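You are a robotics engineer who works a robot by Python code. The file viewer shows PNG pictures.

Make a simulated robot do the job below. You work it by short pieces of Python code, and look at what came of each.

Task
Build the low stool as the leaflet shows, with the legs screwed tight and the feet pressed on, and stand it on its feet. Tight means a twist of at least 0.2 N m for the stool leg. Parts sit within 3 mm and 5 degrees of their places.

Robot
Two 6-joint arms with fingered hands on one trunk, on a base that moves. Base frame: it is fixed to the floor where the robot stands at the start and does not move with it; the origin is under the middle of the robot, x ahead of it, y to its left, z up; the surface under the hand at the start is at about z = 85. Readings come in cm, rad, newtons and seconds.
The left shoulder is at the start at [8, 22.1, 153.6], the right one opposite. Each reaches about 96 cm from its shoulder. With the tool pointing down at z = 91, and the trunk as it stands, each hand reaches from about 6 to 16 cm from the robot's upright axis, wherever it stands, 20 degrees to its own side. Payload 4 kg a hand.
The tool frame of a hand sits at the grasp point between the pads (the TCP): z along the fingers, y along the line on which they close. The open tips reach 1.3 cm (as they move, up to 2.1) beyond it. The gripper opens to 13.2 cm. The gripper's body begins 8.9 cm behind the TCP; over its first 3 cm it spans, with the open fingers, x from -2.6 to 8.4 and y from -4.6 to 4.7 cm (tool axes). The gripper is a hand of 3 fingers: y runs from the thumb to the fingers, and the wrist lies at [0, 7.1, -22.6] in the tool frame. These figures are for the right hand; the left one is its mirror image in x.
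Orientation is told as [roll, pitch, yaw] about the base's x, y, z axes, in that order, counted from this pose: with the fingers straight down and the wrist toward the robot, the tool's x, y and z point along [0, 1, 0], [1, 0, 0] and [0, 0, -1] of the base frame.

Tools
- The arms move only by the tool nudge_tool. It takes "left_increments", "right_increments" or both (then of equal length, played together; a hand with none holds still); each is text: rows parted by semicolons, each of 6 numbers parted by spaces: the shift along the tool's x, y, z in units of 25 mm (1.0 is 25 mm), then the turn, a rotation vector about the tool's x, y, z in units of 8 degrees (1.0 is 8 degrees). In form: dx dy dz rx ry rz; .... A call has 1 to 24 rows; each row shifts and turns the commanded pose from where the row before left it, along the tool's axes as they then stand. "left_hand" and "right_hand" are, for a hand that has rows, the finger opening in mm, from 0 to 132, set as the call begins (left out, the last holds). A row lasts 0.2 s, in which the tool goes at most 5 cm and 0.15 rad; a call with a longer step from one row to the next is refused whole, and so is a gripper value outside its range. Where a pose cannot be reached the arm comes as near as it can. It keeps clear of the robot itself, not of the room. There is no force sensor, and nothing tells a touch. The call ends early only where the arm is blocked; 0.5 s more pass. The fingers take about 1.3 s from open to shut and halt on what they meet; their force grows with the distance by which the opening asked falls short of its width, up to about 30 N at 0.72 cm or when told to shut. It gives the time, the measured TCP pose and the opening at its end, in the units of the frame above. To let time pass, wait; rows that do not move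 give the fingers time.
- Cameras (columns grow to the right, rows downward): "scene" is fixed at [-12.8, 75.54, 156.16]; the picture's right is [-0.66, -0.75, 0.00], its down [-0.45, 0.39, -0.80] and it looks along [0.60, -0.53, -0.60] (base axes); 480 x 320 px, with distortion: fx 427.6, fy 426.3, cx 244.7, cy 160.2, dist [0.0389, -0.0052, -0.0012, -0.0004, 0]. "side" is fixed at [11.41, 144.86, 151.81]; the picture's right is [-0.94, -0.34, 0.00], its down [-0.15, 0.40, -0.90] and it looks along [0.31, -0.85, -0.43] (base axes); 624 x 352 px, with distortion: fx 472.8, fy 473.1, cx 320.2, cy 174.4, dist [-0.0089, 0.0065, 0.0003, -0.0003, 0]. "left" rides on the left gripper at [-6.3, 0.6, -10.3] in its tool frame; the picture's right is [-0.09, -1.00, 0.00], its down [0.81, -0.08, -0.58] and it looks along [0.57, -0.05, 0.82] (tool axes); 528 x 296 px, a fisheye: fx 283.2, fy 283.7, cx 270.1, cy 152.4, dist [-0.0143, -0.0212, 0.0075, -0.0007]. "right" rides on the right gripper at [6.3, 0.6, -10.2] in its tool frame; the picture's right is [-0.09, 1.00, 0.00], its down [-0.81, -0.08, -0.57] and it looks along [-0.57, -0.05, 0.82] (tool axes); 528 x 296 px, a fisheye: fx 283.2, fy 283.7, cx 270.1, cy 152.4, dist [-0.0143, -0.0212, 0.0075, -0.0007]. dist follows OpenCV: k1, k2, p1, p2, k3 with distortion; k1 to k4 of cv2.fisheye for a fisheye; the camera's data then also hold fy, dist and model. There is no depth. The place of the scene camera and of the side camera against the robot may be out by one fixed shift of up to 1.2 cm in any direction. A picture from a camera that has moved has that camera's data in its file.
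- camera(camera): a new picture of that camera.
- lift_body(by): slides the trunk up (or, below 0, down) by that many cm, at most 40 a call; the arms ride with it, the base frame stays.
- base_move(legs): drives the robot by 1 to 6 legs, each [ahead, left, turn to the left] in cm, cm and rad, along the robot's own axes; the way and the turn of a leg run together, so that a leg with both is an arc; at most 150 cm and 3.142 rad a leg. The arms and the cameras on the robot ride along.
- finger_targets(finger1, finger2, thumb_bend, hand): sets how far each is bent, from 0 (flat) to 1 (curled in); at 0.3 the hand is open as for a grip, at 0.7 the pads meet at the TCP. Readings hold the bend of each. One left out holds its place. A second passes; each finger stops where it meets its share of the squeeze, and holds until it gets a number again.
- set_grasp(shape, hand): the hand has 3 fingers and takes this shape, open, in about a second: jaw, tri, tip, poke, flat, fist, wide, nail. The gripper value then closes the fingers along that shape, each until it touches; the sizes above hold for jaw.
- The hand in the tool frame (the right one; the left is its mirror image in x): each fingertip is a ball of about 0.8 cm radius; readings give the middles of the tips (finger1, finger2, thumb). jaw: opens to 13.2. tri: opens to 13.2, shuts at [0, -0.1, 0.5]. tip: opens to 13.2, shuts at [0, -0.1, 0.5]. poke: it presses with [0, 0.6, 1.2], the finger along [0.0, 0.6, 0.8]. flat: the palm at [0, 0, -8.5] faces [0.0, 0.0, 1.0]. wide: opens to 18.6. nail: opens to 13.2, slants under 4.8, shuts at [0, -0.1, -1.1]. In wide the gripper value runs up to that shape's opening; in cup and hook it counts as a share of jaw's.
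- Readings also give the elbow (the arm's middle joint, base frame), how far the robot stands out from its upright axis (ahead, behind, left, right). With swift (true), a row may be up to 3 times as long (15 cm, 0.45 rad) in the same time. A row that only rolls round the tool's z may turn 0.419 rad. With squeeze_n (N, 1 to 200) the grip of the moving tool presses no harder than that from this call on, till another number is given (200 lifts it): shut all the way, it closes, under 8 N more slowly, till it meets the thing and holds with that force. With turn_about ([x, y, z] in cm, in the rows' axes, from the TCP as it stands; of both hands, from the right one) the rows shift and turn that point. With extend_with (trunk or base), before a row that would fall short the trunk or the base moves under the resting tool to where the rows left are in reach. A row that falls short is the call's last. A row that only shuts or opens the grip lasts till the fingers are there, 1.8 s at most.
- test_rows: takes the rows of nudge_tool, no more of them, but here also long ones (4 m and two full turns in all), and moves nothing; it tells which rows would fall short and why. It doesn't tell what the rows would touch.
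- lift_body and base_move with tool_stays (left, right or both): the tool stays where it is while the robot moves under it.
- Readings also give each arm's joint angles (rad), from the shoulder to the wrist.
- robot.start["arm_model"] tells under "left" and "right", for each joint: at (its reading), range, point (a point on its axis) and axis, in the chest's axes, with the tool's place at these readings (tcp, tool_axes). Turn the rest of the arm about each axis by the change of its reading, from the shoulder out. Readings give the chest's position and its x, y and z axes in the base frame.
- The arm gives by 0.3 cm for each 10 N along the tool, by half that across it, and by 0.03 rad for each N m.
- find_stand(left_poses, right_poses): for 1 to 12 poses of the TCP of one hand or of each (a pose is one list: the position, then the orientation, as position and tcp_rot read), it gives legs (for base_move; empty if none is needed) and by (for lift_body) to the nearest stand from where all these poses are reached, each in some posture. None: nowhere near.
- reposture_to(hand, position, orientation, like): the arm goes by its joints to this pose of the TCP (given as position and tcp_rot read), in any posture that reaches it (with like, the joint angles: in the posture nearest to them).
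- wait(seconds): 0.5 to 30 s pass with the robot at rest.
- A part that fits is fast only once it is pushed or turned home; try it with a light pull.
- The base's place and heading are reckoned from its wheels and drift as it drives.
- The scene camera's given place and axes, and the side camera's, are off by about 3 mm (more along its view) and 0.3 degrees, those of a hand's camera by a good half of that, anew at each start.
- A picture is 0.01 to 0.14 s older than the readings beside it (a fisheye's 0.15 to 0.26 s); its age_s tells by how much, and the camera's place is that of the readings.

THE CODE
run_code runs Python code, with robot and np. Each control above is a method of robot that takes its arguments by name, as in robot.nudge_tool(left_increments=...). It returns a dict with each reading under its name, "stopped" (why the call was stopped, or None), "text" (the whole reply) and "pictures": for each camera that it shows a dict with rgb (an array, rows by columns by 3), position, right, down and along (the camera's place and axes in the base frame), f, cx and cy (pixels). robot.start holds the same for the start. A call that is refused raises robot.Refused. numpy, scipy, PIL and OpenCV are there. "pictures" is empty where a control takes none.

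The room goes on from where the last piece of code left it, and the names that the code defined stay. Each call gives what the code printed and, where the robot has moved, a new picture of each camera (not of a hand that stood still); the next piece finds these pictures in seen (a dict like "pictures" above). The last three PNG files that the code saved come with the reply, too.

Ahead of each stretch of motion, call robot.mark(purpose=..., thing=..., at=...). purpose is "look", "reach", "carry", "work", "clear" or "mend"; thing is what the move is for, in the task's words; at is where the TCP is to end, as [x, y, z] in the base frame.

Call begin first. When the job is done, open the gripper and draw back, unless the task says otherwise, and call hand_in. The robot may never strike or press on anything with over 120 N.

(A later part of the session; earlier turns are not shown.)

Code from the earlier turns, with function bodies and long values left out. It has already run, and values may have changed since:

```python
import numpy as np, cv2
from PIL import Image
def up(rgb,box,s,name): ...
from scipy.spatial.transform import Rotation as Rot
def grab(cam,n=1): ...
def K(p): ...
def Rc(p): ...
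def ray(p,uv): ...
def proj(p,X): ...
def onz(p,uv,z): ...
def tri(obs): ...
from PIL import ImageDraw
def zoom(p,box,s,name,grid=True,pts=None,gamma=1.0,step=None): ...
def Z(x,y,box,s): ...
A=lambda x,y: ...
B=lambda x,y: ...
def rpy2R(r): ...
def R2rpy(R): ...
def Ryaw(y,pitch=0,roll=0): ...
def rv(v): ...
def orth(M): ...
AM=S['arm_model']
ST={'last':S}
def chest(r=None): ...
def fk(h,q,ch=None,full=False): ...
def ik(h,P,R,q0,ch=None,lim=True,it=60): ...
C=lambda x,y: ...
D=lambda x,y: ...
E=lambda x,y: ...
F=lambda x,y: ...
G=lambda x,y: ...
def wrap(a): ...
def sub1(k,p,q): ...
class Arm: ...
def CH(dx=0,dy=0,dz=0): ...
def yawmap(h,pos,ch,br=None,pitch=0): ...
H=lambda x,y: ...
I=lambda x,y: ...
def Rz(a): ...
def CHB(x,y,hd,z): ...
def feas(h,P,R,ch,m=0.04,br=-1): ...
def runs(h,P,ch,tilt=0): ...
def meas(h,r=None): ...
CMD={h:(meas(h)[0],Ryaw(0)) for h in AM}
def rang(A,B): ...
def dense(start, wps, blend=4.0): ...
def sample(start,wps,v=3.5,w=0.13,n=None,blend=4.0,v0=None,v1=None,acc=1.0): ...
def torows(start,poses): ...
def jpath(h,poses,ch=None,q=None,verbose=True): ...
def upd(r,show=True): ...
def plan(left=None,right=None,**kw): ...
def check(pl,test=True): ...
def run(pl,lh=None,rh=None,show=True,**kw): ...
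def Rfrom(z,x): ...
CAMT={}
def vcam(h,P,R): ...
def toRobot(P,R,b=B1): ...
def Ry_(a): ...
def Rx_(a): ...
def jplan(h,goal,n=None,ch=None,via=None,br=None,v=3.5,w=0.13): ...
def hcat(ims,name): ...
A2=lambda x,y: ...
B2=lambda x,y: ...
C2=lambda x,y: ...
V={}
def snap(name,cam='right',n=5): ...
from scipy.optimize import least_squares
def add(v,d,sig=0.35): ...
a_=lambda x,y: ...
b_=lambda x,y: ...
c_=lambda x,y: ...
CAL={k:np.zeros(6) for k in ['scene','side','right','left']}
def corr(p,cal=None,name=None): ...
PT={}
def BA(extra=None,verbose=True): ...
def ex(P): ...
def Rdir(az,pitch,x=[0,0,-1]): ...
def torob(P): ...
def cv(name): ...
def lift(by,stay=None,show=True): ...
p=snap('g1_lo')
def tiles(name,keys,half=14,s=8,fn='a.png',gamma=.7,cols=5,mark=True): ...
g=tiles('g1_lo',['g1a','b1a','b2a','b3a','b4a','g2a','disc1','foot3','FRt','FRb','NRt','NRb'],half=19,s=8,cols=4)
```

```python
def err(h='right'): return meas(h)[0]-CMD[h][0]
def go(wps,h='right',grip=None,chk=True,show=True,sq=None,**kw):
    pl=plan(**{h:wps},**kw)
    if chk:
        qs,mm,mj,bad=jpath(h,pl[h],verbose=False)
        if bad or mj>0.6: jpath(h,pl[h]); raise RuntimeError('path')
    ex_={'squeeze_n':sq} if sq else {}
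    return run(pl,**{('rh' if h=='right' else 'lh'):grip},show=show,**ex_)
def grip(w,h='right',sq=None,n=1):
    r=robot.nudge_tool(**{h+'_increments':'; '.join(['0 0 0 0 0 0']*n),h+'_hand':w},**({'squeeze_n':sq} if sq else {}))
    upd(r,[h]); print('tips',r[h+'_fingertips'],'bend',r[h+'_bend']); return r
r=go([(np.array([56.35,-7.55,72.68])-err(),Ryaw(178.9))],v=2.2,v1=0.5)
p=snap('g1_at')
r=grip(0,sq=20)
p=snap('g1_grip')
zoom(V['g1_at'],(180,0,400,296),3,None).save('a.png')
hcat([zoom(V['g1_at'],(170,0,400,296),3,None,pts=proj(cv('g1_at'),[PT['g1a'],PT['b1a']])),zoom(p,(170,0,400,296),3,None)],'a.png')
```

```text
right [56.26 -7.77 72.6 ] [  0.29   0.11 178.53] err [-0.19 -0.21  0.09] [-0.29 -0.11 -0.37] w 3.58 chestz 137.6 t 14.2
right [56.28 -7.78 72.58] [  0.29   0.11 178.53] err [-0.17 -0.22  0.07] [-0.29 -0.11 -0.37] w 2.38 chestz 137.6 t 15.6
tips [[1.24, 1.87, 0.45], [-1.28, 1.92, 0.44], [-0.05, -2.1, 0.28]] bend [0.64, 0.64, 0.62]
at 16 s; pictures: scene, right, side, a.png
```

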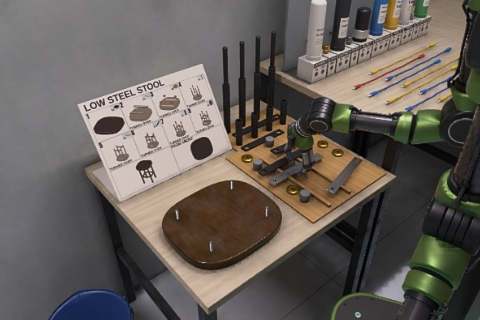

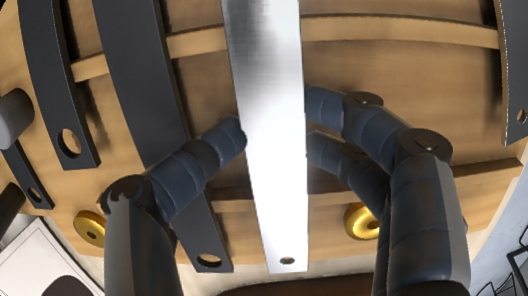

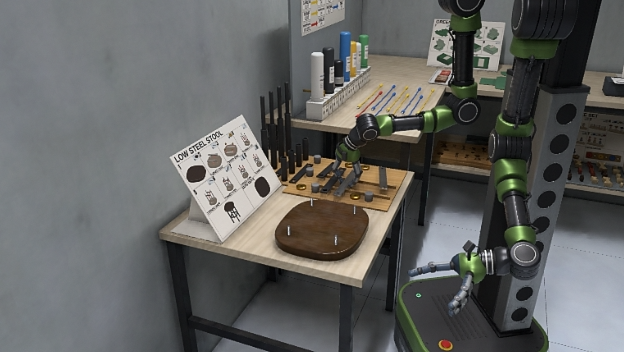

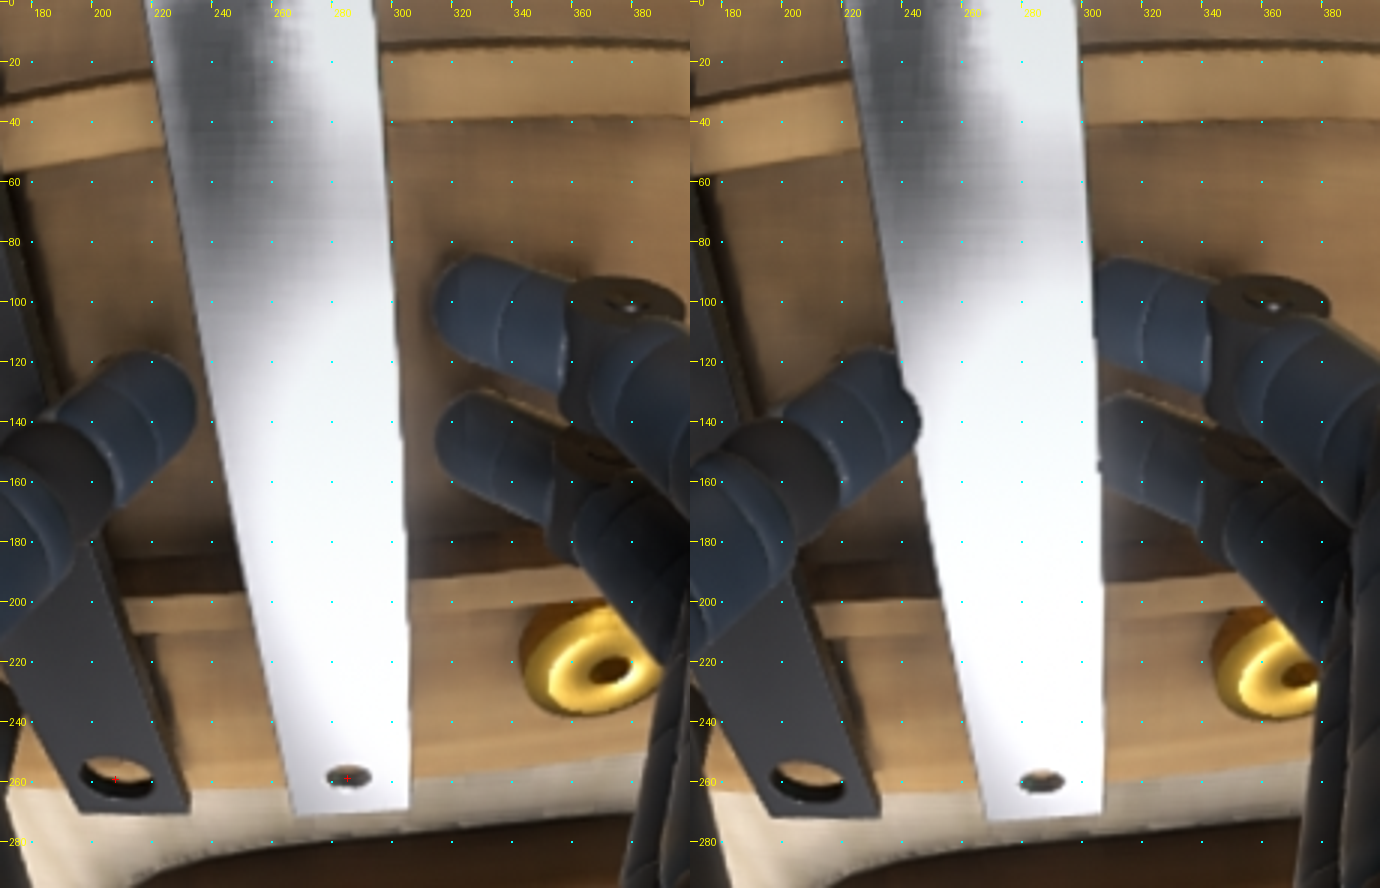

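```python
from scipy.ndimage import map_coordinates, gaussian_filter1d
def toolcam(p):
    # the picture's camera in the tool frame (fixed mount, calibrated)
    h=p['cam'];q=dict(p);q['position']=MOUNT[h][0];q['right'],q['down'],q['along']=MOUNT[h][1].T;q.pop('pre',None);return corr(q)
ms=[(V[k]['tcp'][1].T@(V[k]['position']-V[k]['tcp'][0]),V[k]['tcp'][1].T@Rc(V[k])) for k in ['tray','g1_hi','g1_lo','g1_at','g1_grip']]
for m in ms: print(m[0],np.degrees(Rot.from_matrix(ms[0][1].T@m[1]).as_rotvec()))
MOUNT={'right':(np.mean([m[0] for m in ms],0),orth(np.mean([m[1] for m in ms],0))),'left':CAMT['left']}
def edge(p,uv,n,half=5,pol=0,chan=None):
    img=p['f32'] if 'f32' in p else p['rgb'].astype(float)
    t=np.arange(-half,half+.01,.25); n=np.array(n)/np.linalg.norm(n); tt=np.array([-n[1],n[0]])
    pr=np.mean([np.array([map_coordinates(img[...,c],[uv[1]+t*n[1]+k*tt[1],uv[0]+t*n[0]+k*tt[0]],order=1,mode='nearest') for c in range(3)]) for k in (-1,0,1)],0)
    d=gaussian_filter1d(pr,2,axis=1,order=1)*4
    gd=(np.linalg.norm(d,axis=0) if pol==0 else pol*d.sum(0)/3**.5) if chan is None else (np.abs(np.array(chan)@d) if pol==0 else pol*(np.array(chan)@d))
    i=int(np.argmax(gd[3:-3]))+3; w=np.clip(gd[max(0,i-5):i+6]-.5*gd[i],0,None)
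    s=(w*t[max(0,i-5):i+6]).sum()/max(w.sum(),1e-9); return np.array(uv)+s*n,gd[i]
def barfit(p,z=0.05,y0=-0.05,slope=0,w=2.8,xs=None,half=6,pol=0,show=None):
    c=toolcam(p); xs=np.r_[np.arange(4.5,2.4,-.5),np.arange(-3,-10.1,-.5)] if xs is None else xs; E={};pts=[]
    for sg in (1,-1):
        e=[]
        for x in xs:
            a=proj(c,[x,y0+slope*x+sg*w/2,z]);b=proj(c,[x,y0+slope*x+sg*(w/2+.1),z]);t=proj(c,[x+.1,y0+slope*(x+.1)+sg*w/2,z])-a;n=np.array([-t[1],t[0]]);n*=np.sign(n@(b-a))
            uv,s=edge(p,a,n,half,pol);pts.append(uv);e.append(onz(c,uv,z)[:2])
        e=np.array(e);k=np.ones(len(e),bool)
        for it in range(4):
            f=np.polyfit(e[k,0],e[k,1],1);r_=e[:,1]-np.polyval(f,e[:,0]);k=np.abs(r_)<max(.015,2*np.median(np.abs(r_)))
        E[sg]=f
    m=(E[1]+E[-1])/2;d=E[1]-E[-1]
    print('mid y at x=0 %.3f  slope %.4f  width at x=4: %.3f, 0: %.3f, -9: %.3f'%(m[1],m[0],np.polyval(d,4),d[1],np.polyval(d,-9)))
    if show: zoom(p,(170,0,400,296),3.5,show,pts=pts)
    return m,d
for k in ['g1_at','g1_grip']: barfit(V[k],z=0.13,y0=-.1,show='a.png')
c=toolcam(V['g1_grip'])
print(onz(c,Z(348,777,(170,0),3),0.15),onz(c,Z(1041-690,782,(170,0),3),0.13))
def wcam(P,R,h='right'):
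    q=vcam(h,np.array(P,float),R);q['cam']=h;return corr(q)
for P in [(58.8,8,84),(59,9,83),(60,12,84),(58,5,84),(57.5,2,83)]:
    print(P,proj(wcam(P,Ryaw(179.5)),[PT[k] for k in ['FRt','FRb','FLt','FLb','NRt','NRb','NLt','NLb']]).round().tolist())
```

```text
[  6.39   0.42 -10.26] [0. 0. 0.]
[  6.35   0.53 -10.07] [-0.18 -0.21  0.09]
[  6.55   0.53 -10.1 ] [-0.12 -0.21  0.07]
[  6.31   0.57 -10.07] [-0.28 -0.15  0.  ]
[  6.3    0.57 -10.08] [-0.27 -0.14  0.02]
mid y at x=0 -0.134  slope -0.0086  width at x=4: 2.658, 0: 2.670, -9: 2.698
mid y at x=0 -0.062  slope -0.0075  width at x=4: 2.758, 0: 2.750, -9: 2.731
[-9.57 -0.07  0.15] [-9.76 -0.01  0.13]
(58.8, 8, 84) [[244.0, 155.0], [247.0, 135.0], [268.0, 275.0], [268.0, 256.0], [420.0, 141.0], [407.0, 123.0], [383.0, 263.0], [378.0, 245.0]]
(59, 9, 83) [[244.0, 151.0], [246.0, 131.0], [269.0, 278.0], [269.0, 258.0], [429.0, 137.0], [414.0, 119.0], [388.0, 265.0], [382.0, 246.0]]
(60, 12, 84) [[252.0, 109.0], [254.0, 92.0], [275.0, 258.0], [275.0, 238.0], [440.0, 98.0], [423.0, 84.0], [398.0, 244.0], [392.0, 225.0]]
(58, 5, 84) [[240.0, 183.0], [243.0, 162.0], [265.0, 286.0], [265.0, 268.0], [406.0, 169.0], [395.0, 150.0], [373.0, 275.0], [369.0, 258.0]]
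(57.5, 2, 83) [[240.0, 215.0], [242.0, 192.0], [263.0, 301.0], [264.0, 283.0], [399.0, 201.0], [389.0, 180.0], [367.0, 291.0], [364.0, 274.0]]
at 16 s; pictures: a.png
```

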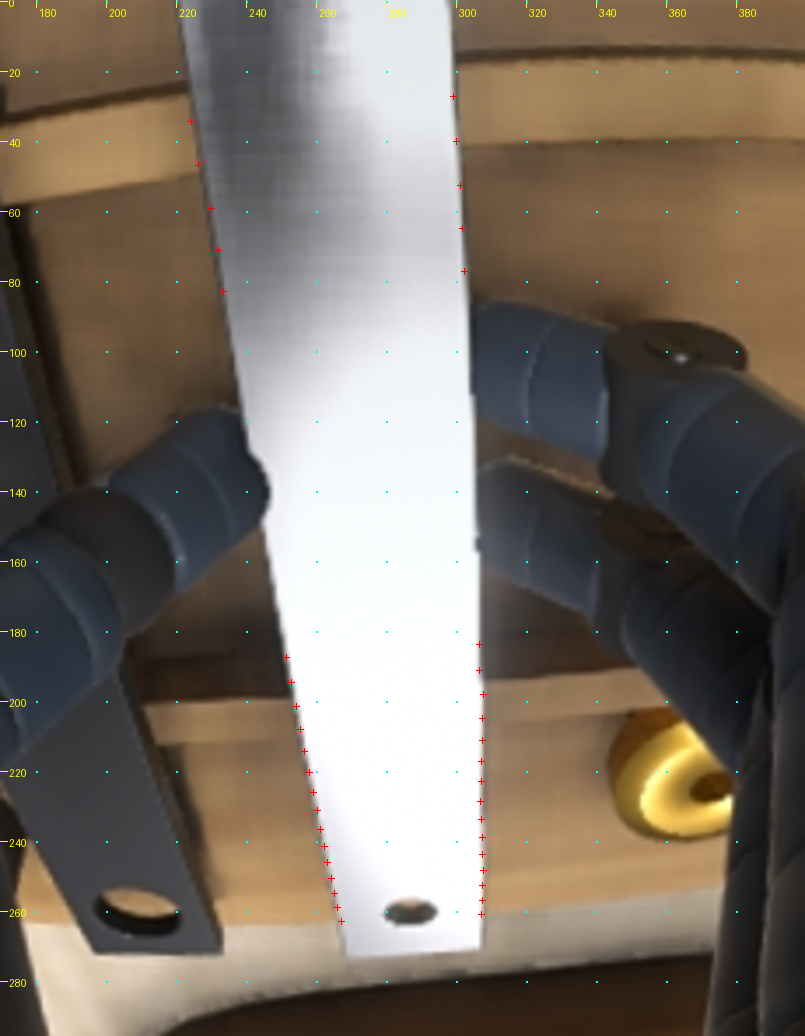

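```python
for P in [(57.5,14,83),(57,15,82),(57,13,82),(57.5,16,81.5)]:
    print(P,proj(wcam(P,Ryaw(179.5)),[PT[k] for k in ['FRt','FRb','FLt','FLb','NRt','NRb','NLt','NLb']]).round().tolist())
robot.mark(purpose='carry',thing='first steel strap',at=[61.7,24.1,74.0])
P=CMD['right'][0]
r=go([(P+[0,0,5],CMD['right'][1],2.5),((56.6,2,80.5),Ryaw(179.3),5),((57.3,15,82),Ryaw(179.8))],v=3)
p=snap('g1_pre')
barfit(p,z=0.0,y0=-.06)
zoom(p,(0,0,528,296),2.6,'a.png',gamma=.7,pts=proj(cv('g1_pre'),[PT[k] for k in ['FRt','NRt','FLt','NLt','FRb','NRb','FLb','NLb']]))
```

```text
(57.5, 14, 83) [[211.0, 93.0], [218.0, 77.0], [250.0, 257.0], [252.0, 236.0], [423.0, 80.0], [406.0, 66.0], [385.0, 244.0], [378.0, 224.0]]
(57, 15, 82) [[198.0, 86.0], [207.0, 70.0], [244.0, 260.0], [246.0, 237.0], [425.0, 72.0], [407.0, 58.0], [385.0, 246.0], [378.0, 225.0]]
(57, 13, 82) [[204.0, 113.0], [212.0, 95.0], [247.0, 269.0], [248.0, 248.0], [421.0, 98.0], [405.0, 82.0], [381.0, 257.0], [375.0, 236.0]]
(57.5, 16, 81.5) [[200.0, 73.0], [210.0, 58.0], [247.0, 258.0], [248.0, 235.0], [436.0, 60.0], [416.0, 48.0], [392.0, 244.0], [385.0, 222.0]]
right [57.02 14.89 81.87] [  0.29  -0.23 179.62] err [-0.28 -0.11 -0.13] [-0.29  0.23 -0.18] w 2.41 chestz 137.86 t 18.4
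mid y at x=0 -0.041  slope -0.0044  width at x=4: 2.682, 0: 2.687, -9: 2.698
at 18 s; pictures: scene, right, side, a.png
```

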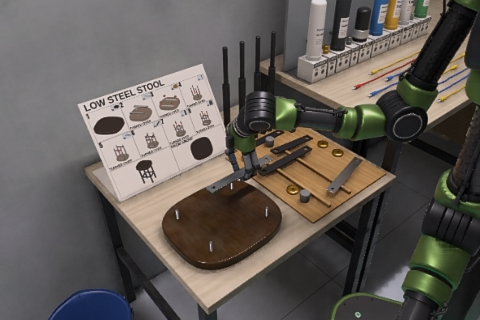

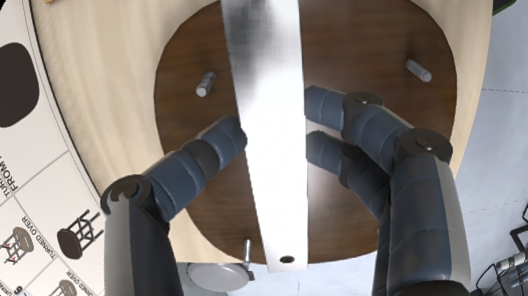

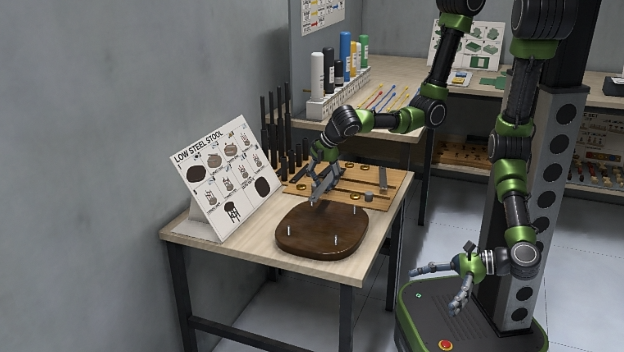

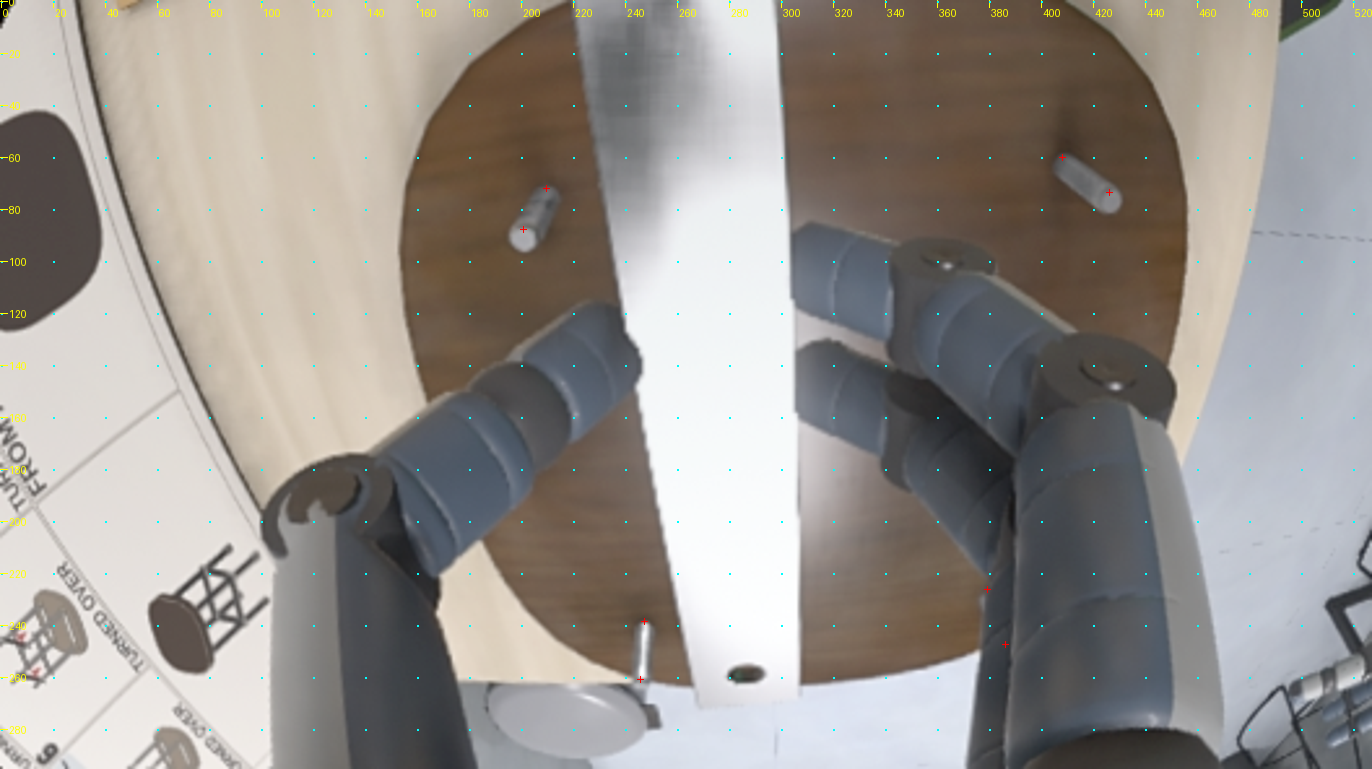

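```python
g=tiles('g1_pre',['FRt','NRt','FLt'],half=26,s=9,cols=3,mark=False)
zoom(V['g1_pre'],(255,240,320,280),12,'b.png',step=5)
p=V['g1_pre'];print(p['tcp'][1].T@(p['position']-p['tcp'][0]),np.degrees(Rot.from_matrix(MOUNT['right'][1].T@p['tcp'][1].T@Rc(p)).as_rotvec()))
print(fk('right',p['q'])[0],p['tcp'][0],CMD['right'][0])
```

```text
[  6.37   0.51 -10.32] [-0.05 -0.23  0.02]
[56.76 14.68 82.25] [57.02 14.89 81.87] [57.3 15.  82. ]
at 18 s; pictures: a.png, b.png
```

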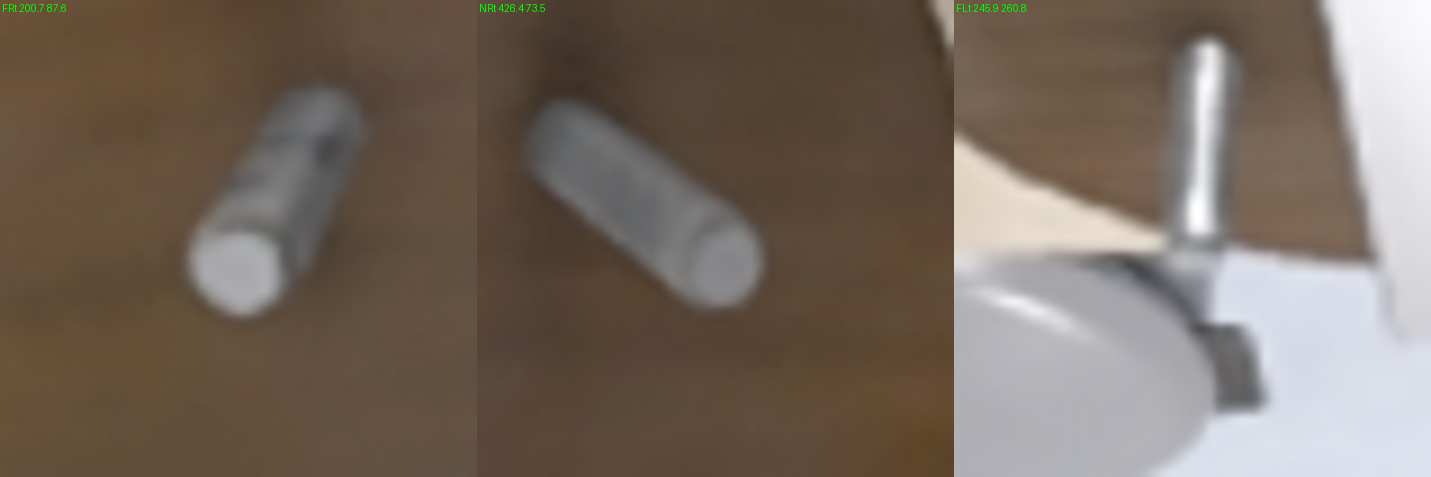

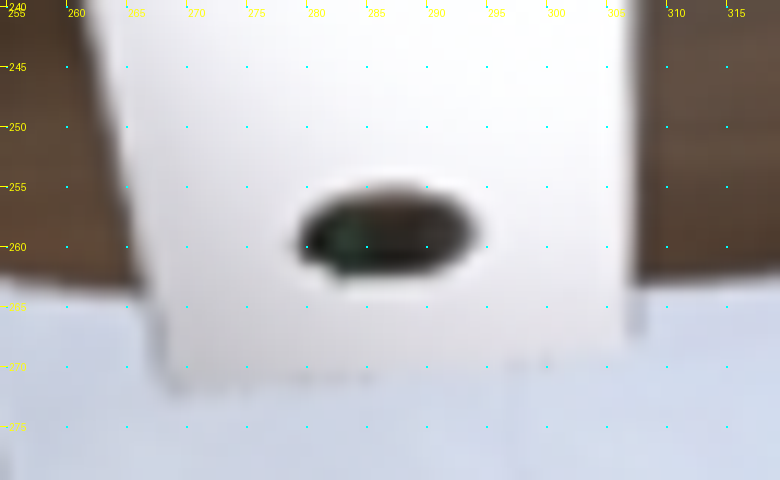

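```python
SEAT={'c':np.array([54.2,24.25]),'psi':np.radians(-0.2),'z':72.85,'h':3.0,'shape':np.array([12.6,14.8,3.0,0.5])}
SG={'FR':(1,-1),'NR':(-1,-1),'FL':(1,1),'NL':(-1,1)}
def s2w(p):
    p=np.array(p,float); return p@rv(np.array([0,0,SEAT['psi']])).T+np.r_[SEAT['c'],SEAT['z']]
def stud(k,z=0): return s2w([7.5*SG[k][0],9.5*SG[k][1],z])
def outline(th,sh=None):
    a,b,n,r=SEAT['shape'] if sh is None else sh
    rr=(np.abs(np.cos(th)/a)**n+np.abs(np.sin(th)/b)**n)**(-1/n); return np.c_[rr*np.cos(th),rr*np.sin(th),0*th]
def silh(pos,th,sh=None):
    r=(SEAT['shape'] if sh is None else sh)[3]
    o=s2w(outline(th,sh)); t=s2w(outline(th+1e-3,sh))-o; t/=np.linalg.norm(t,axis=1)[:,None]; out=np.cross(t,[0,0,1])
    c=o-r*out-[0,0,r]; n=np.cross(t,c-pos); n/=np.linalg.norm(n,axis=1)[:,None]; n*=np.sign((n*out).sum(1))[:,None]
    return c+r*n,t,n,((o-pos)*out).sum(1)>0
def cylsil(pos,base,r,zs,axis=(0,0,1)):
    axis=np.array(axis,float);X=[];T=[];N=[]
    for z in zs:
        c=np.array(base)+axis*z; d=c-pos; d=d-axis*(d@axis); L=np.linalg.norm(d); d/=L; s=np.cross(axis,d); k=min(r/L,.9)
        for sg in (1,-1):
            n=sg*s*np.sqrt(1-k*k)-d*k; X.append(c+r*n);T.append(axis);N.append(n)
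    return np.array(X),np.array(T),np.array(N)
def movecam(p,d):
    q=dict(p);q['position']=p['position']+d[:3];q['right'],q['down'],q['along']=(rv(d[3:])@Rc(p)).T;return q
def imgnorm(c,X,T,N):
    a=proj(c,X);t=proj(c,X+.02*T)-a;n=np.c_[-t[:,1],t[:,0]];n/=np.linalg.norm(n,axis=1)[:,None];n*=np.sign(((proj(c,X+.02*N)-a)*n).sum(1))[:,None];return a,n
def handmask(p,extra=None):
    # fingers are blue-grey, the wood is red-brown
    im=p['f32']; m=((im[...,2]>im[...,0]-4)&(im.mean(2)<135)).astype(np.uint8)
    m=cv2.morphologyEx(m,cv2.MORPH_OPEN,np.ones((11,11),np.uint8)); m=cv2.dilate(m,np.ones((15,15),np.uint8))
    if extra is not None: cv2.fillPoly(m,[np.round(extra).astype(np.int32)],1)
    m[:4]=1;m[-4:]=1;m[:,:4]=1;m[:,-4:]=1
    return m
def vis(m,uv):
    u=np.round(uv).astype(int); ok=(u[:,0]>=0)&(u[:,0]<m.shape[1])&(u[:,1]>=0)&(u[:,1]<m.shape[0])
    ok[ok]=m[u[ok,1],u[ok,0]]==0; return ok
def barpoly(p,z=0,L=11.4,w=1.75):
    xs=np.linspace(-L,L,30); return proj(toolcam(p),np.r_[np.c_[xs,0*xs+w,0*xs+z],np.c_[xs[::-1],0*xs-w,0*xs+z]])
def seat_meas(p,c,m,half):
    th=np.radians(np.arange(0,360,2.)); X,T,N,far=silh(c['position'],th); a,n=imgnorm(c,X,T,N); ok=vis(m,a)&far
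    e=[edge(p,a[i],n[i],half,pol=1) for i in np.where(ok)[0]]; uv=np.array([x[0] for x in e]); gs=np.array([x[1] for x in e]); k=gs>20
    return th[ok][k],uv[k],n[ok][k]
# camera of g1_pre from the studs
pk={'FRt':g('FRt',238,272),'FRb':g('FRt',319,133),'NRt':g('NRt',724,267),'NRb':g('NRt',570,146),'FLt':g('FLt',1194,258),'FLb':g('FLt',1207,58)}
c0=cv('g1_pre'); X=np.array([stud(k[:2],SEAT['h']*(k[2]=='t')) for k in pk]); U=np.array(list(pk.values()))
s=least_squares(lambda d:np.r_[((proj(movecam(c0,d),X)-U)/.3).ravel(),d[:3]/.2,d[3:]/.003],np.zeros(6)); print(s.x[:3],np.degrees(s.x[3:]),(proj(movecam(c0,s.x),X)-U).tolist().__len__(),(proj(movecam(c0,s.x),X)-U).ravel())
c1=movecam(c0,s.x); p=V['g1_pre']; m=handmask(p,barpoly(p))
for half in (14,6,4):
    th,uv,n=seat_meas(p,c1,m,half)
    s2=least_squares(lambda x:np.r_[((proj(c1,silh(c1['position'],th,x)[0])-uv)*n).sum(1)/.3,(x[3]-.5)/.3],SEAT['shape'],loss='cauchy'); SEAT['shape']=s2.x; print(s2.x,np.median(np.abs(s2.fun))*.3,len(th))
print(np.round(np.degrees(th)),s2.fun*.3)
zoom(p,(130,0,480,296),3.5,'a.png',pts=np.r_[uv,proj(c1,X)])
```

```text
[-0.04 -0.14 -0.24] [ 0.08 -0.12  0.02] 6 [ 0.05  0.04  0.04 -0.46  0.28  0.39 -0.68 -0.24  0.1   0.12  0.16  0.21]
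[13.42 15.4   2.98  0.52] 0.14713338077978078 88
[13.42 15.41  2.98  0.52] 0.17579848327318895 90
[13.42 15.41  2.98  0.52] 0.17293495793572342 88
[ 22.  24.  26.  28.  30.  32.  34.  36.  38.  40.  42.  44.  46.  48.  50.  52.  54.  56.  58.  60.  62.  64.  90.  92.  94.  96.  98. 100. 102.
 104. 106. 108. 110. 112. 114. 186. 188. 190. 192. 194. 196. 198. 200. 202. 204. 206. 208. 210. 212. 214. 216. 218. 220. 222. 224. 226. 228. 230.
 232. 234. 236. 238. 240. 296. 298. 300. 302. 304. 306. 308. 310. 312. 314. 316. 318. 320. 322. 324. 326. 328. 330. 332. 334. 336. 338. 340. 342.
 344.] [-0.25 -0.22 -0.3  -0.13 -0.08 -0.29 -0.26 -0.11 -0.1  -0.26 -0.37 -0.21 -0.06 -0.22 -0.35 -0.11 -0.01 -0.31 -1.52 -1.04 -0.04 -0.12 -0.07 -0.08
  0.1   0.19  0.09  0.02  0.22  0.09  0.22  0.25  0.04  0.23  0.18 -3.04 -0.14  0.06 -0.04  0.08 -0.11  0.06  0.08  0.18 -0.03  0.04  0.21  0.18
  0.11 -0.14  0.24  0.3   0.08 -0.    0.39  0.35  0.04 -0.12  0.22  0.12 -0.31  0.05  0.26 -0.6  -0.32 -0.05 -0.19 -0.65  0.14  0.36 -0.17 -0.2
  0.25  0.3  -0.22  0.09  0.34  0.16 -0.25  0.2   0.31  0.18 -0.14 -0.14  0.02  0.05 -0.05 -0.15  0.02]
at 18 s; pictures: a.png
```

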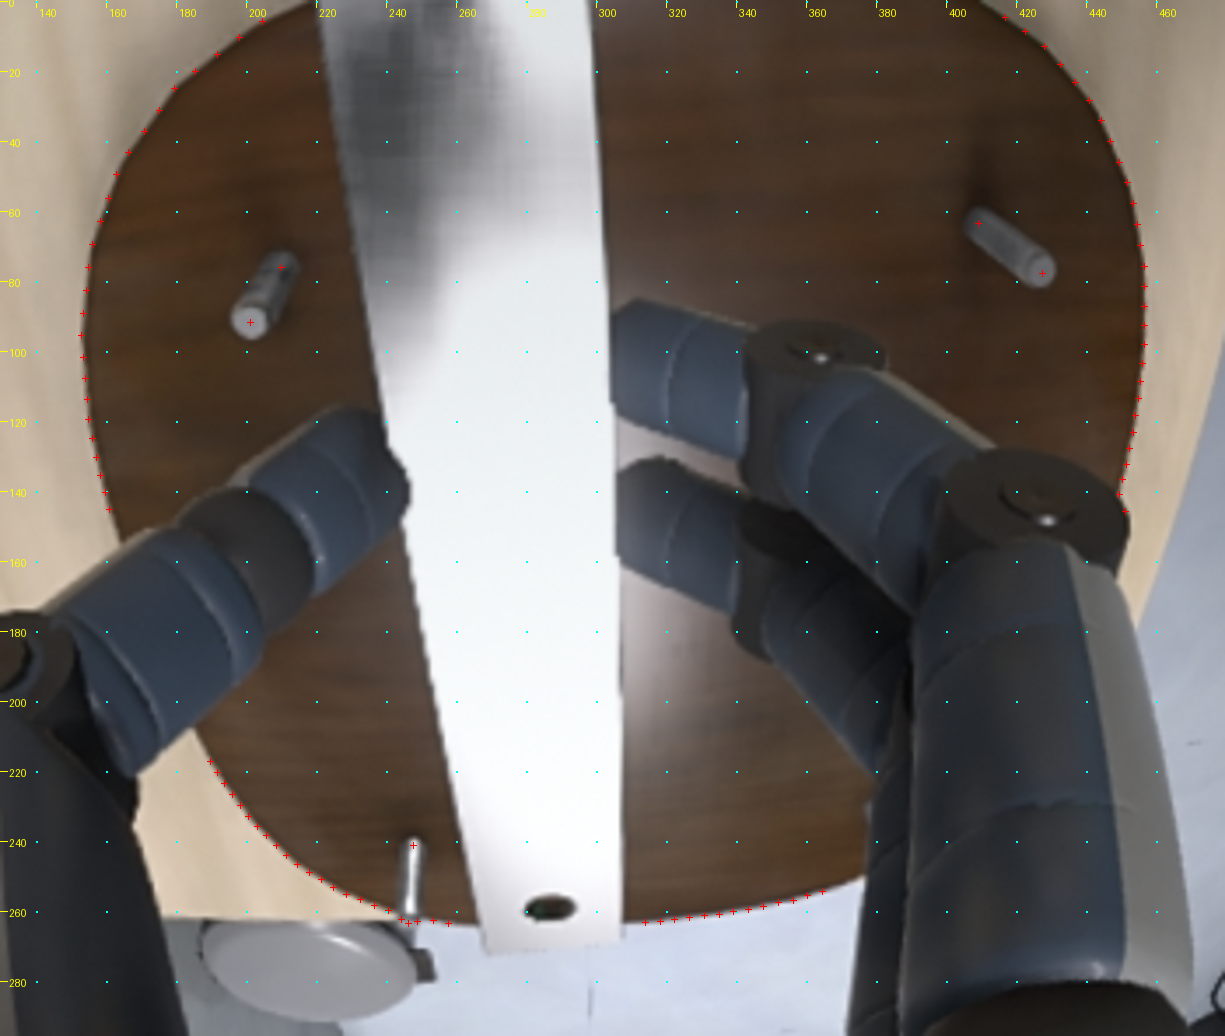

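```python
def circfit(p,c,X0_,r,half=3,pol=0,axis=(0,0,1),arc=None,it=2,fitr=True,chan=None,ret=False):
    # circle of radius r round X0_ in the plane normal to axis; returns centre on that plane, radius
    axis=np.array(axis,float);e1=np.cross(axis,[0.13,1,0.02]);e1/=np.linalg.norm(e1);e2=np.cross(axis,e1);X=np.array(X0_,float)
    th=np.radians(np.arange(0,360,12.) if arc is None else arc)
    N=np.outer(np.cos(th),e1)+np.outer(np.sin(th),e2);T=np.cross(axis,N)
    for k in range(it):
        a,n=imgnorm(c,X+r*N,T,N); e=[edge(p,a[i],n[i],half,pol,chan) for i in range(len(a))];uv=np.array([x[0] for x in e]);w=np.array([x[1] for x in e]);w=np.clip(w/np.percentile(w,70),0.05,1)
        s=least_squares(lambda x:np.r_[((proj(c,X+x[0]*e1+x[1]*e2+(r+x[2])*N)-uv)*n).sum(1)*w/.3,x[2]/(.2 if fitr else .001)],np.zeros(3),loss='cauchy')
        X=X+s.x[0]*e1+s.x[1]*e2;r=r+s.x[2]
    return (X,r,uv) if ret else (X,r)
for v in ['tray','g1_hi','g1_lo','g1_at','g1_grip']:
    c=cv(v);p=V[v]
    for k,r0 in [('g1a',.48),('g1b',.48),('g2a',.48),('b1a',.9),('b1b',.9),('b2a',.9),('b2b',.9),('b3a',.9)]:
        uv=proj(c,PT[k])
        if 8<uv[0]<520 and 8<uv[1]<288 and not (v=='tray' and k=='g2a'):
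            X,r_=circfit(p,c,PT[k],r0,half=2.5 if v in('tray','g1_hi') else 3.5,pol=1 if k[0]=='g' else 0)
            print(v,k,X-PT[k],round(r_,3),proj(c,X))
g=tiles('g1_at',['g1a','b1a','b2a','b3a','g2a','disc1','disc2','foot3'],half=24,s=7,cols=4)
```

```text
tray g1a [-0.02  0.05  0.  ] 0.437 [387.31  93.87]
tray g1b [-0.01  0.    0.  ] 0.423 [231.97  69.98]
tray b1a [0.08 0.05 0.  ] 0.855 [371.55 127.48]
tray b1b [0.1 0.  0. ] 0.861 [226.51 108.4 ]
tray b2a [-0.1   0.01  0.  ] 0.648 [288.87 149.74]
tray b2b [-0.07  0.04  0.  ] 0.661 [182.63 131.07]
tray b3a [-0.17 -0.08  0.  ] 0.619 [307.89 189.31]
g1_hi g1a [-0.01 -0.    0.  ] 0.427 [277.92 103.11]
g1_hi g2a [ 0.01 -0.01  0.  ] 0.454 [384.01  24.14]
g1_hi b1a [-0.03 -0.12  0.  ] 0.721 [238.75 104.03]
g1_hi b2a [-0.09  0.05  0.  ] 0.762 [183.81  37.03]
g1_hi b3a [-0.16 -0.04  0.  ] 0.715 [134.91  80.72]
g1_lo g1a [-0.01  0.01  0.  ] 0.445 [282.56 184.07]
g1_lo g2a [ 0.05 -0.    0.  ] 0.463 [456.94  66.37]
g1_lo b1a [0.02 0.04 0.  ] 0.882 [221.96 185.7 ]
g1_lo b2a [-0.12 -0.    0.  ] 0.732 [126.75  84.07]
g1_lo b3a [-0.18 -0.06  0.  ] 0.623 [ 75.64 140.98]
g1_at g1a [-0.03 -0.05  0.  ] 0.475 [285.77 258.66]
g1_at b1a [-0.04  0.    0.  ] 0.852 [208.53 259.23]
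g1_at b2a [-0.07 -0.01  0.  ] 0.848 [ 68.7 141.1]
g1_at b3a [0.55 0.23 0.  ] 0.925 [ 31.38 195.16]
g1_grip g1a [-0.07  0.16  0.  ] 0.471 [286.82 260.39]
g1_grip b1a [0.01 0.17 0.  ] 0.856 [208.76 260.7 ]
g1_grip b2a [0.01 0.06 0.  ] 0.85 [ 68.29 142.44]
g1_grip b3a [0.17 0.23 0.  ] 0.802 [ 33.7  195.35]
at 18 s; pictures: a.png
```

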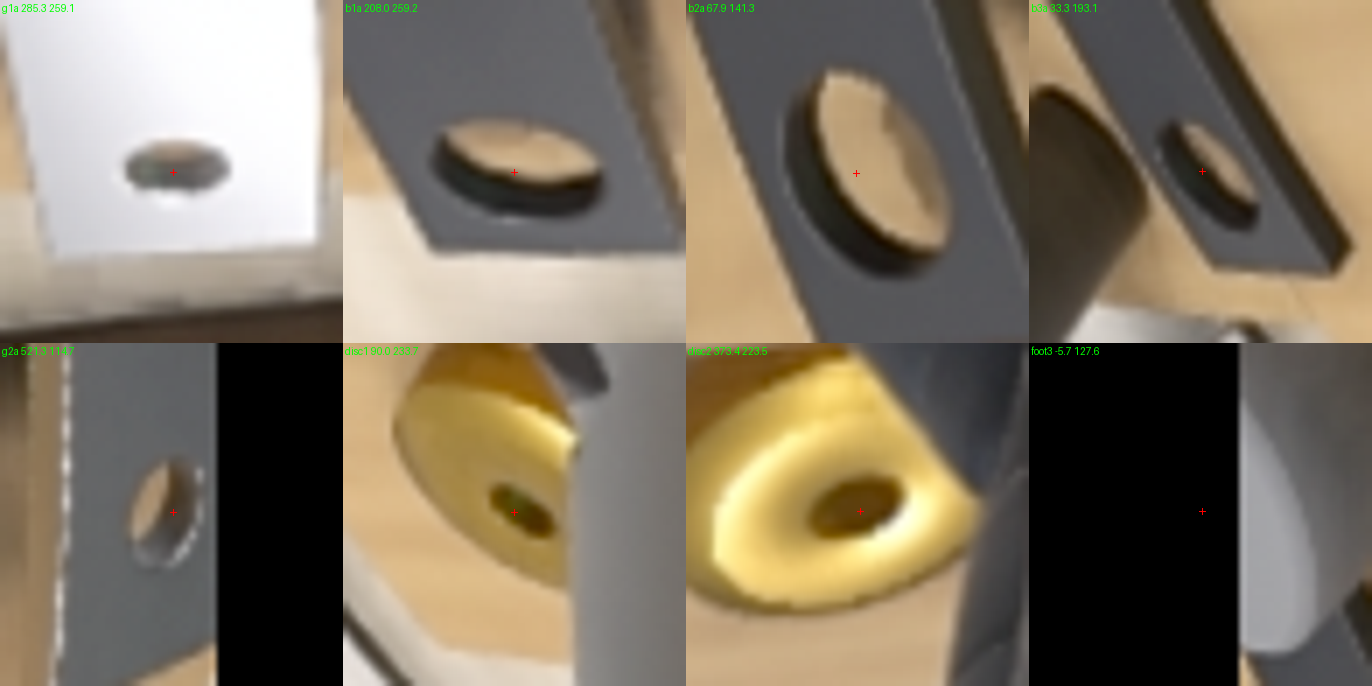

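```python
def truetool(c,p):
    tc=toolcam(p); R=Rc(c)@Rc(tc).T; return c['position']-R@tc['position'],R
def tocmd(P,R,true,h='right',k=1.0):
    dP=CMD[h][0]-true[0]; dR=rv(k*Rot.from_matrix(CMD[h][1]@true[1].T).as_rotvec()); return np.array(P)+k*dP,dR@R
def locate(name,mask=None,studs=(),verbose=True,halfs=(7,4,3),d0=None):
    p=V[name];c0=corr(p);m=mask if mask is not None else handmask(p);d=np.zeros(6) if d0 is None else d0
    for half in halfs:
        c=movecam(c0,d);th,uv,n=seat_meas(p,c,m,half)
        SX=[];SU=[];SN=[]
        for k in studs:
            X,T,N=cylsil(c['position'],stud(k),.39,np.arange(.5,2.7,.4));a,nn=imgnorm(c,X,T,N)
            if half<=4:
              for i in np.where(vis(m,a))[0]:
                u,gs=edge(p,a[i],nn[i],2.5,1,chan=[.7,0,-.7])
                if gs>3:SX.append(X[i]);SU.append(u);SN.append(nn[i])
        def f(d):
            c=movecam(c0,d);o=[((proj(c,silh(c['position'],th)[0])-uv)*n).sum(1)/.4]
            if SX:o.append(((proj(c,np.array(SX))-SU)*SN).sum(1)/.5)
            return np.concatenate(o)
        s=least_squares(lambda d:np.r_[np.sign(f(d))*np.sqrt(np.log1p(f(d)**2)),d[:3]/.15,d[3:]/.003],d);d=s.x
    c=movecam(c0,d);tt=truetool(c,p)
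    if verbose:
        cov=np.linalg.inv(s.jac.T@s.jac)
        print('loc',name,'n',len(th),len(SX),'med',round(np.median(np.abs(f(d)))*.4,2),'d',d[:3],np.degrees(d[3:]),'sd',np.sqrt(np.diag(cov))[:3],'tool',tt[0],np.degrees(R2rpy(tt[1])))
    p['loc']=c;p['true']=tt;p['edges']=np.r_[uv,np.reshape(SU,(-1,2))];return c,tt
c,tt=locate('g1_pre',handmask(V['g1_pre'],barpoly(V['g1_pre'])),studs=['FR','NR','FL'])
mid=(stud('FR')+stud('FL'))/2; Rt=Ryaw(179.55)
Pt=np.r_[mid[:2],76.65]-Rt@[-0.05,-0.04,0]
Pc,Rcm=tocmd(Pt,Rt,tt); print(Pt,Pc,np.degrees(R2rpy(Rcm)))
r=go([(Pc+[0,0,2.0],Rcm,1.5),(Pc,Rcm)],v=2.5,v1=0.4)
p=snap('g1_hov'); barfit(p,z=0,y0=-.04)
c,tt=locate('g1_hov',handmask(p,barpoly(p)),studs=['NL'])
zoom(p,(0,0,528,296),2.6,'a.png',gamma=.7,pts=np.r_[p['edges'],proj(c,[stud(k,3) for k in SG])])
```

```text
loc g1_pre n 89 36 med 0.14 d [ 0.05 -0.1  -0.22] [0.02 0.03 0.12] sd [0.04 0.02 0.02] tool [57.11 14.8  81.86] [  0.23  -0.07 179.6 ]
[61.66 24.17 76.65] [61.85 24.37 76.79] [ -0.23   0.07 179.75]
right [61.8  24.22 76.73] [  0.     0.06 179.34] err [-0.05 -0.15 -0.06] [-0.23  0.02 -0.41] w 2.42 chestz 137.86 t 20.3
mid y at x=0 -0.074  slope -0.0049  width at x=4: 2.707, 0: 2.705, -9: 2.701
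loc g1_hov n 54 7 med 0.07 d [0.18 0.1  0.02] [0.03 0.01 0.02] sd [0.04 0.06 0.04] tool [61.87 24.41 76.77] [ -0.01  -0.02 179.54]
at 20 s; pictures: scene, right, side, a.png
```

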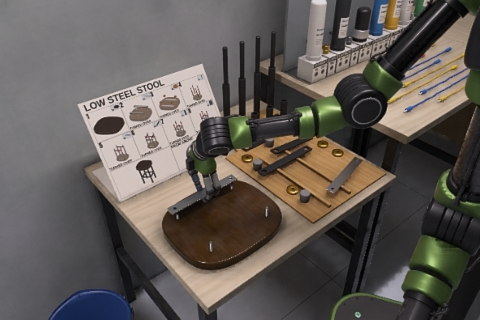

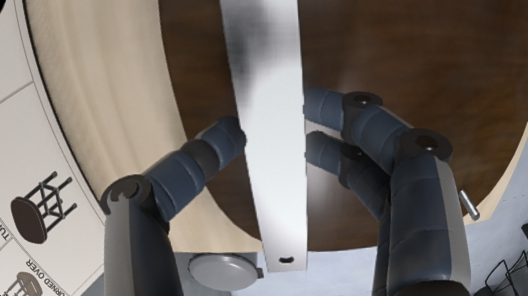

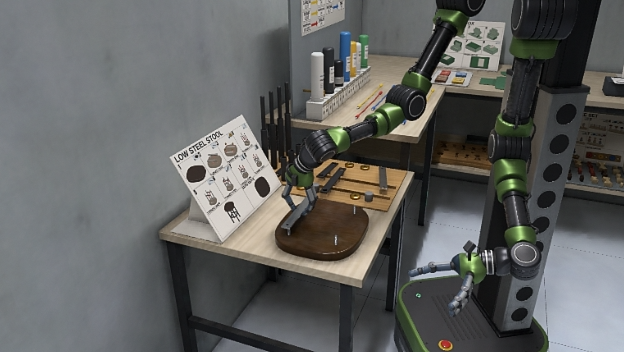

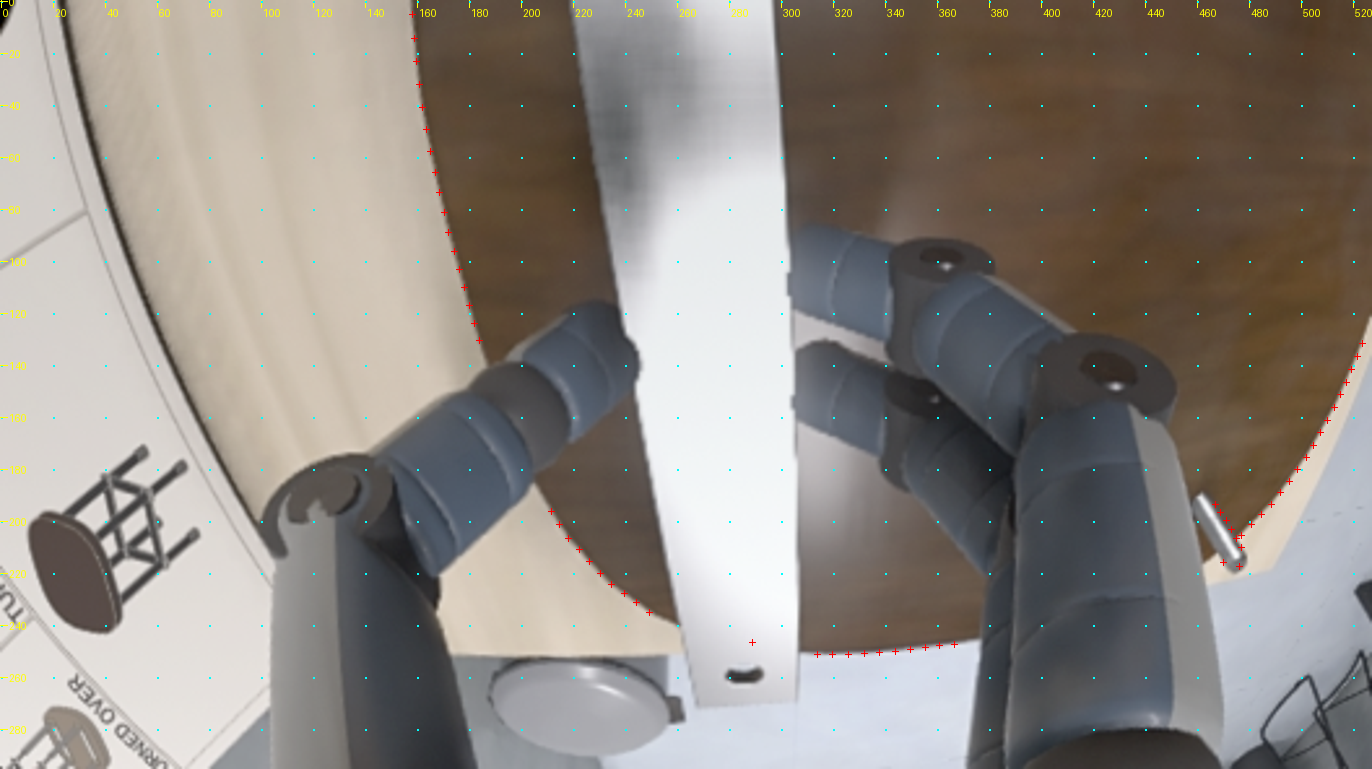

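```python
FX={}
def fitfixed():
    for cam in ['scene','side']:
        p=V[cam];c0=corr(p);d=np.zeros(6)
        for half in (3,2.5,2.5):
            c=movecam(c0,d);m=np.zeros(p['rgb'].shape[:2],np.uint8)
            for k in SG: cv2.circle(m,tuple(int(x) for x in proj(c,stud(k,3))),6,1,-1)
            th,uv,n=seat_meas(p,c,m,half)
            th2=np.radians(np.arange(0,360,3.));X2,T2,N2,far=silh(c['position'],th2)
            SX=[];SU=[];SN=[]
            for k in SG:
                X,T,N=cylsil(c['position'],stud(k),.39,np.arange(.6,2.3,.4));a,nn=imgnorm(c,X,T,N)
                for i in range(len(X)):
                    u,gs=edge(p,a[i],nn[i],2,1,chan=[.5,0,-.85]);SX.append(X[i]);SU.append(u);SN.append(nn[i])
            f=lambda d:np.r_[((proj(movecam(c0,d),silh(c['position'],th)[0])-uv)*n).sum(1)/.25,((proj(movecam(c0,d),np.array(SX))-SU)*SN).sum(1)/.4]
            s=least_squares(lambda d:np.r_[f(d),d[:3]/.1,d[3:]/.001],d,loss='soft_l1');d=s.x
        FX[cam]=movecam(c0,d);print(cam,d[:3],np.degrees(d[3:]),np.median(np.abs(f(d)[:len(th)]))*.25,proj(FX[cam],stud('FR'))-proj(c0,stud('FR')),(f(d)[len(th):]*.4).reshape(4,-1,2).mean(1).tolist().__len__(),(f(d)[len(th):]*.4).reshape(4,-1,2).mean(1).ravel())
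fitfixed()
def fx(n=6): return {c:grab(c,n) for c in FX}
def fxview(F_,pts,center,half=(40,30),s=9,fn='a.png',gamma=.7):
    ims=[]
    for cam in FX:
        u=np.round(proj(FX[cam],np.array(center,float))).astype(int); ims.append(zoom(F_[cam],(u[0]-half[0],u[1]-half[1],u[0]+half[0],u[1]+half[1]),s,None,grid=False,pts=proj(FX[cam],np.array(pts)) if pts is not None else None,gamma=gamma))
    hcat(ims,fn)
F_=fx()
tt=V['g1_hov']['true']; sp=np.array([[-9.55,-.027,0],[9.45,-.12,0]]+[[x,-.074-.0049*x+y,0] for x in(-11.25,11.15) for y in (-1.35,1.35)])@tt[1].T+tt[0]
print(sp[:2],stud('FL',3),stud('FR',3))
fxview(F_,np.r_[sp,[stud('FL',3),stud('FR',3),stud('FL',0),stud('FR',0)]],mid+[0,0,3],half=(42,30),s=9)
```

```text
scene [-0.06  0.04  0.06] [ 0.1  -0.01  0.01] 0.04705279650585307 [ 0.43 -0.43] 4 [0.24 0.53 0.15 0.86 0.16 0.39 0.11 0.96]
side [-0.04  0.03  0.03] [ 0.08 -0.06 -0.  ] 0.09197943040630135 [ 0.24 -0.46] 4 [0.09 0.41 0.16 0.4  0.06 0.62 0.09 0.56]
[[61.97 33.96 76.78]
 [61.91 14.96 76.77]] [61.73 33.72 75.85] [61.67 14.72 75.85]
at 20 s; pictures: a.png
```

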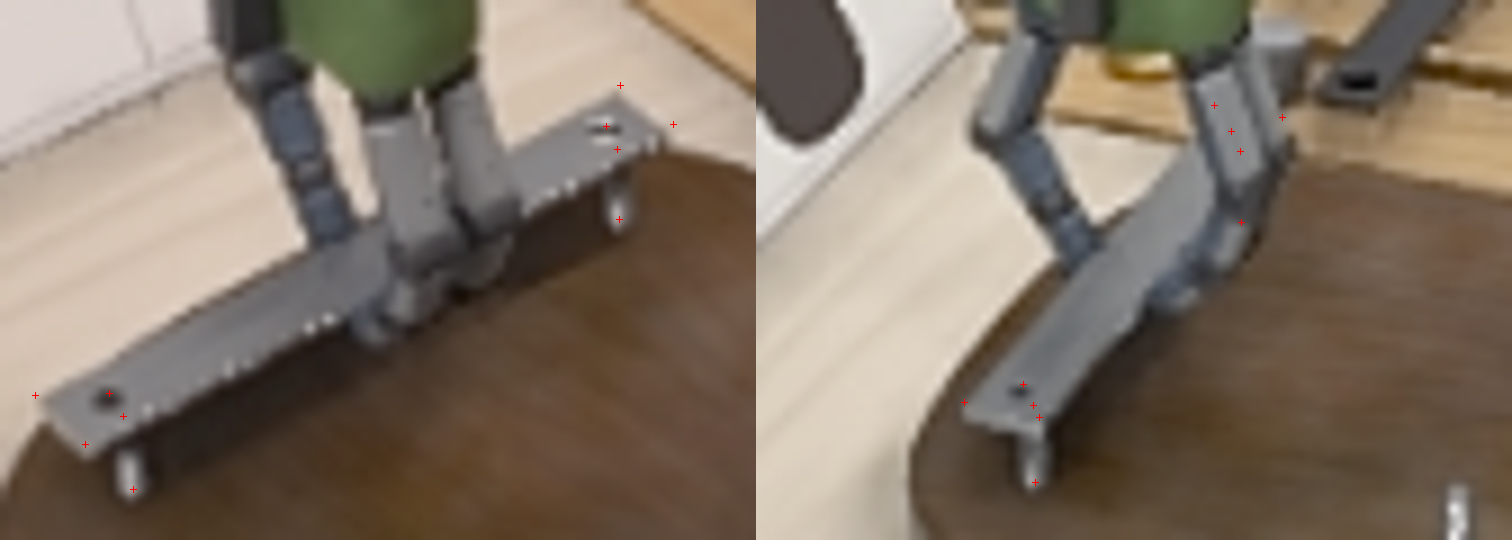

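```python
def blob(p,uv,rad=2.6,dark=True,it=4):
    im=p['f32'].mean(2);uv=np.array(uv,float)
    for k in range(it):
        x0,y0=int(round(uv[0])),int(round(uv[1]));R_=int(rad+2);ys,xs=np.mgrid[y0-R_:y0+R_+1,x0-R_:x0+R_+1];d=np.hypot(xs-uv[0],(ys-uv[1])*1.25);sub=im[ys,xs]
        bg=np.median(sub[(d>rad-.3)&(d<rad+1)]);w=np.clip((bg-sub) if dark else (sub-bg),0,None);w=np.clip(w-.2*w[d<rad].max(),0,None)*(d<rad);uv=np.array([(w*xs).sum(),(w*ys).sum()])/w.sum()
    return uv
p=V['g1_hov'];c=p['loc']
zoom(p,(260,240,315,278),12,'b.png',step=5)
ua=[blob(F_[k],proj(FX[k],sp[0])+[0,.6]) for k in FX];print(ua,[proj(FX[k],sp[0]) for k in FX])
hole=np.array([286.2,258.9])
print(tri([(FX['scene'],ua[0]),(FX['side'],ua[1])]),tri([(FX['scene'],ua[0]),(FX['side'],ua[1]),(c,hole)]))
d=ray(c,hole)
for z in (76.9,76.8,76.7,76.6,76.5):
    X=onz(c,hole,z);print(X,[proj(FX[k],X)-u for k,u in zip(FX,ua)])
fxview(F_,None,sp[0],half=(14,12),s=24)
```

```text
[array([174.49, 207.96]), array([286.87, 224.13])] [array([174.65, 207.24]), array([287.17, 223.21])]
(array([62.08, 33.98, 76.45]), [array([0., 0.]), array([-0., -0.])]) (array([61.98, 34.09, 76.56]), [array([-0.2,  0.1]), array([ 0.1, -0.1]), array([-0.1, -0.4])])
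[61.96 33.62 76.9 ] [array([ 1.23, -1.62]), array([ 0.79, -1.83])]
[61.96 33.77 76.8 ] [array([ 0.77, -1.09]), array([ 0.58, -1.3 ])]
[61.97 33.93 76.7 ] [array([ 0.31, -0.57]), array([ 0.37, -0.76])]
[61.97 34.08 76.6 ] [array([-0.15, -0.04]), array([ 0.15, -0.23])]
[61.98 34.23 76.5 ] [array([-0.61,  0.49]), array([-0.06,  0.31])]
at 20 s; pictures: b.png, a.png
```

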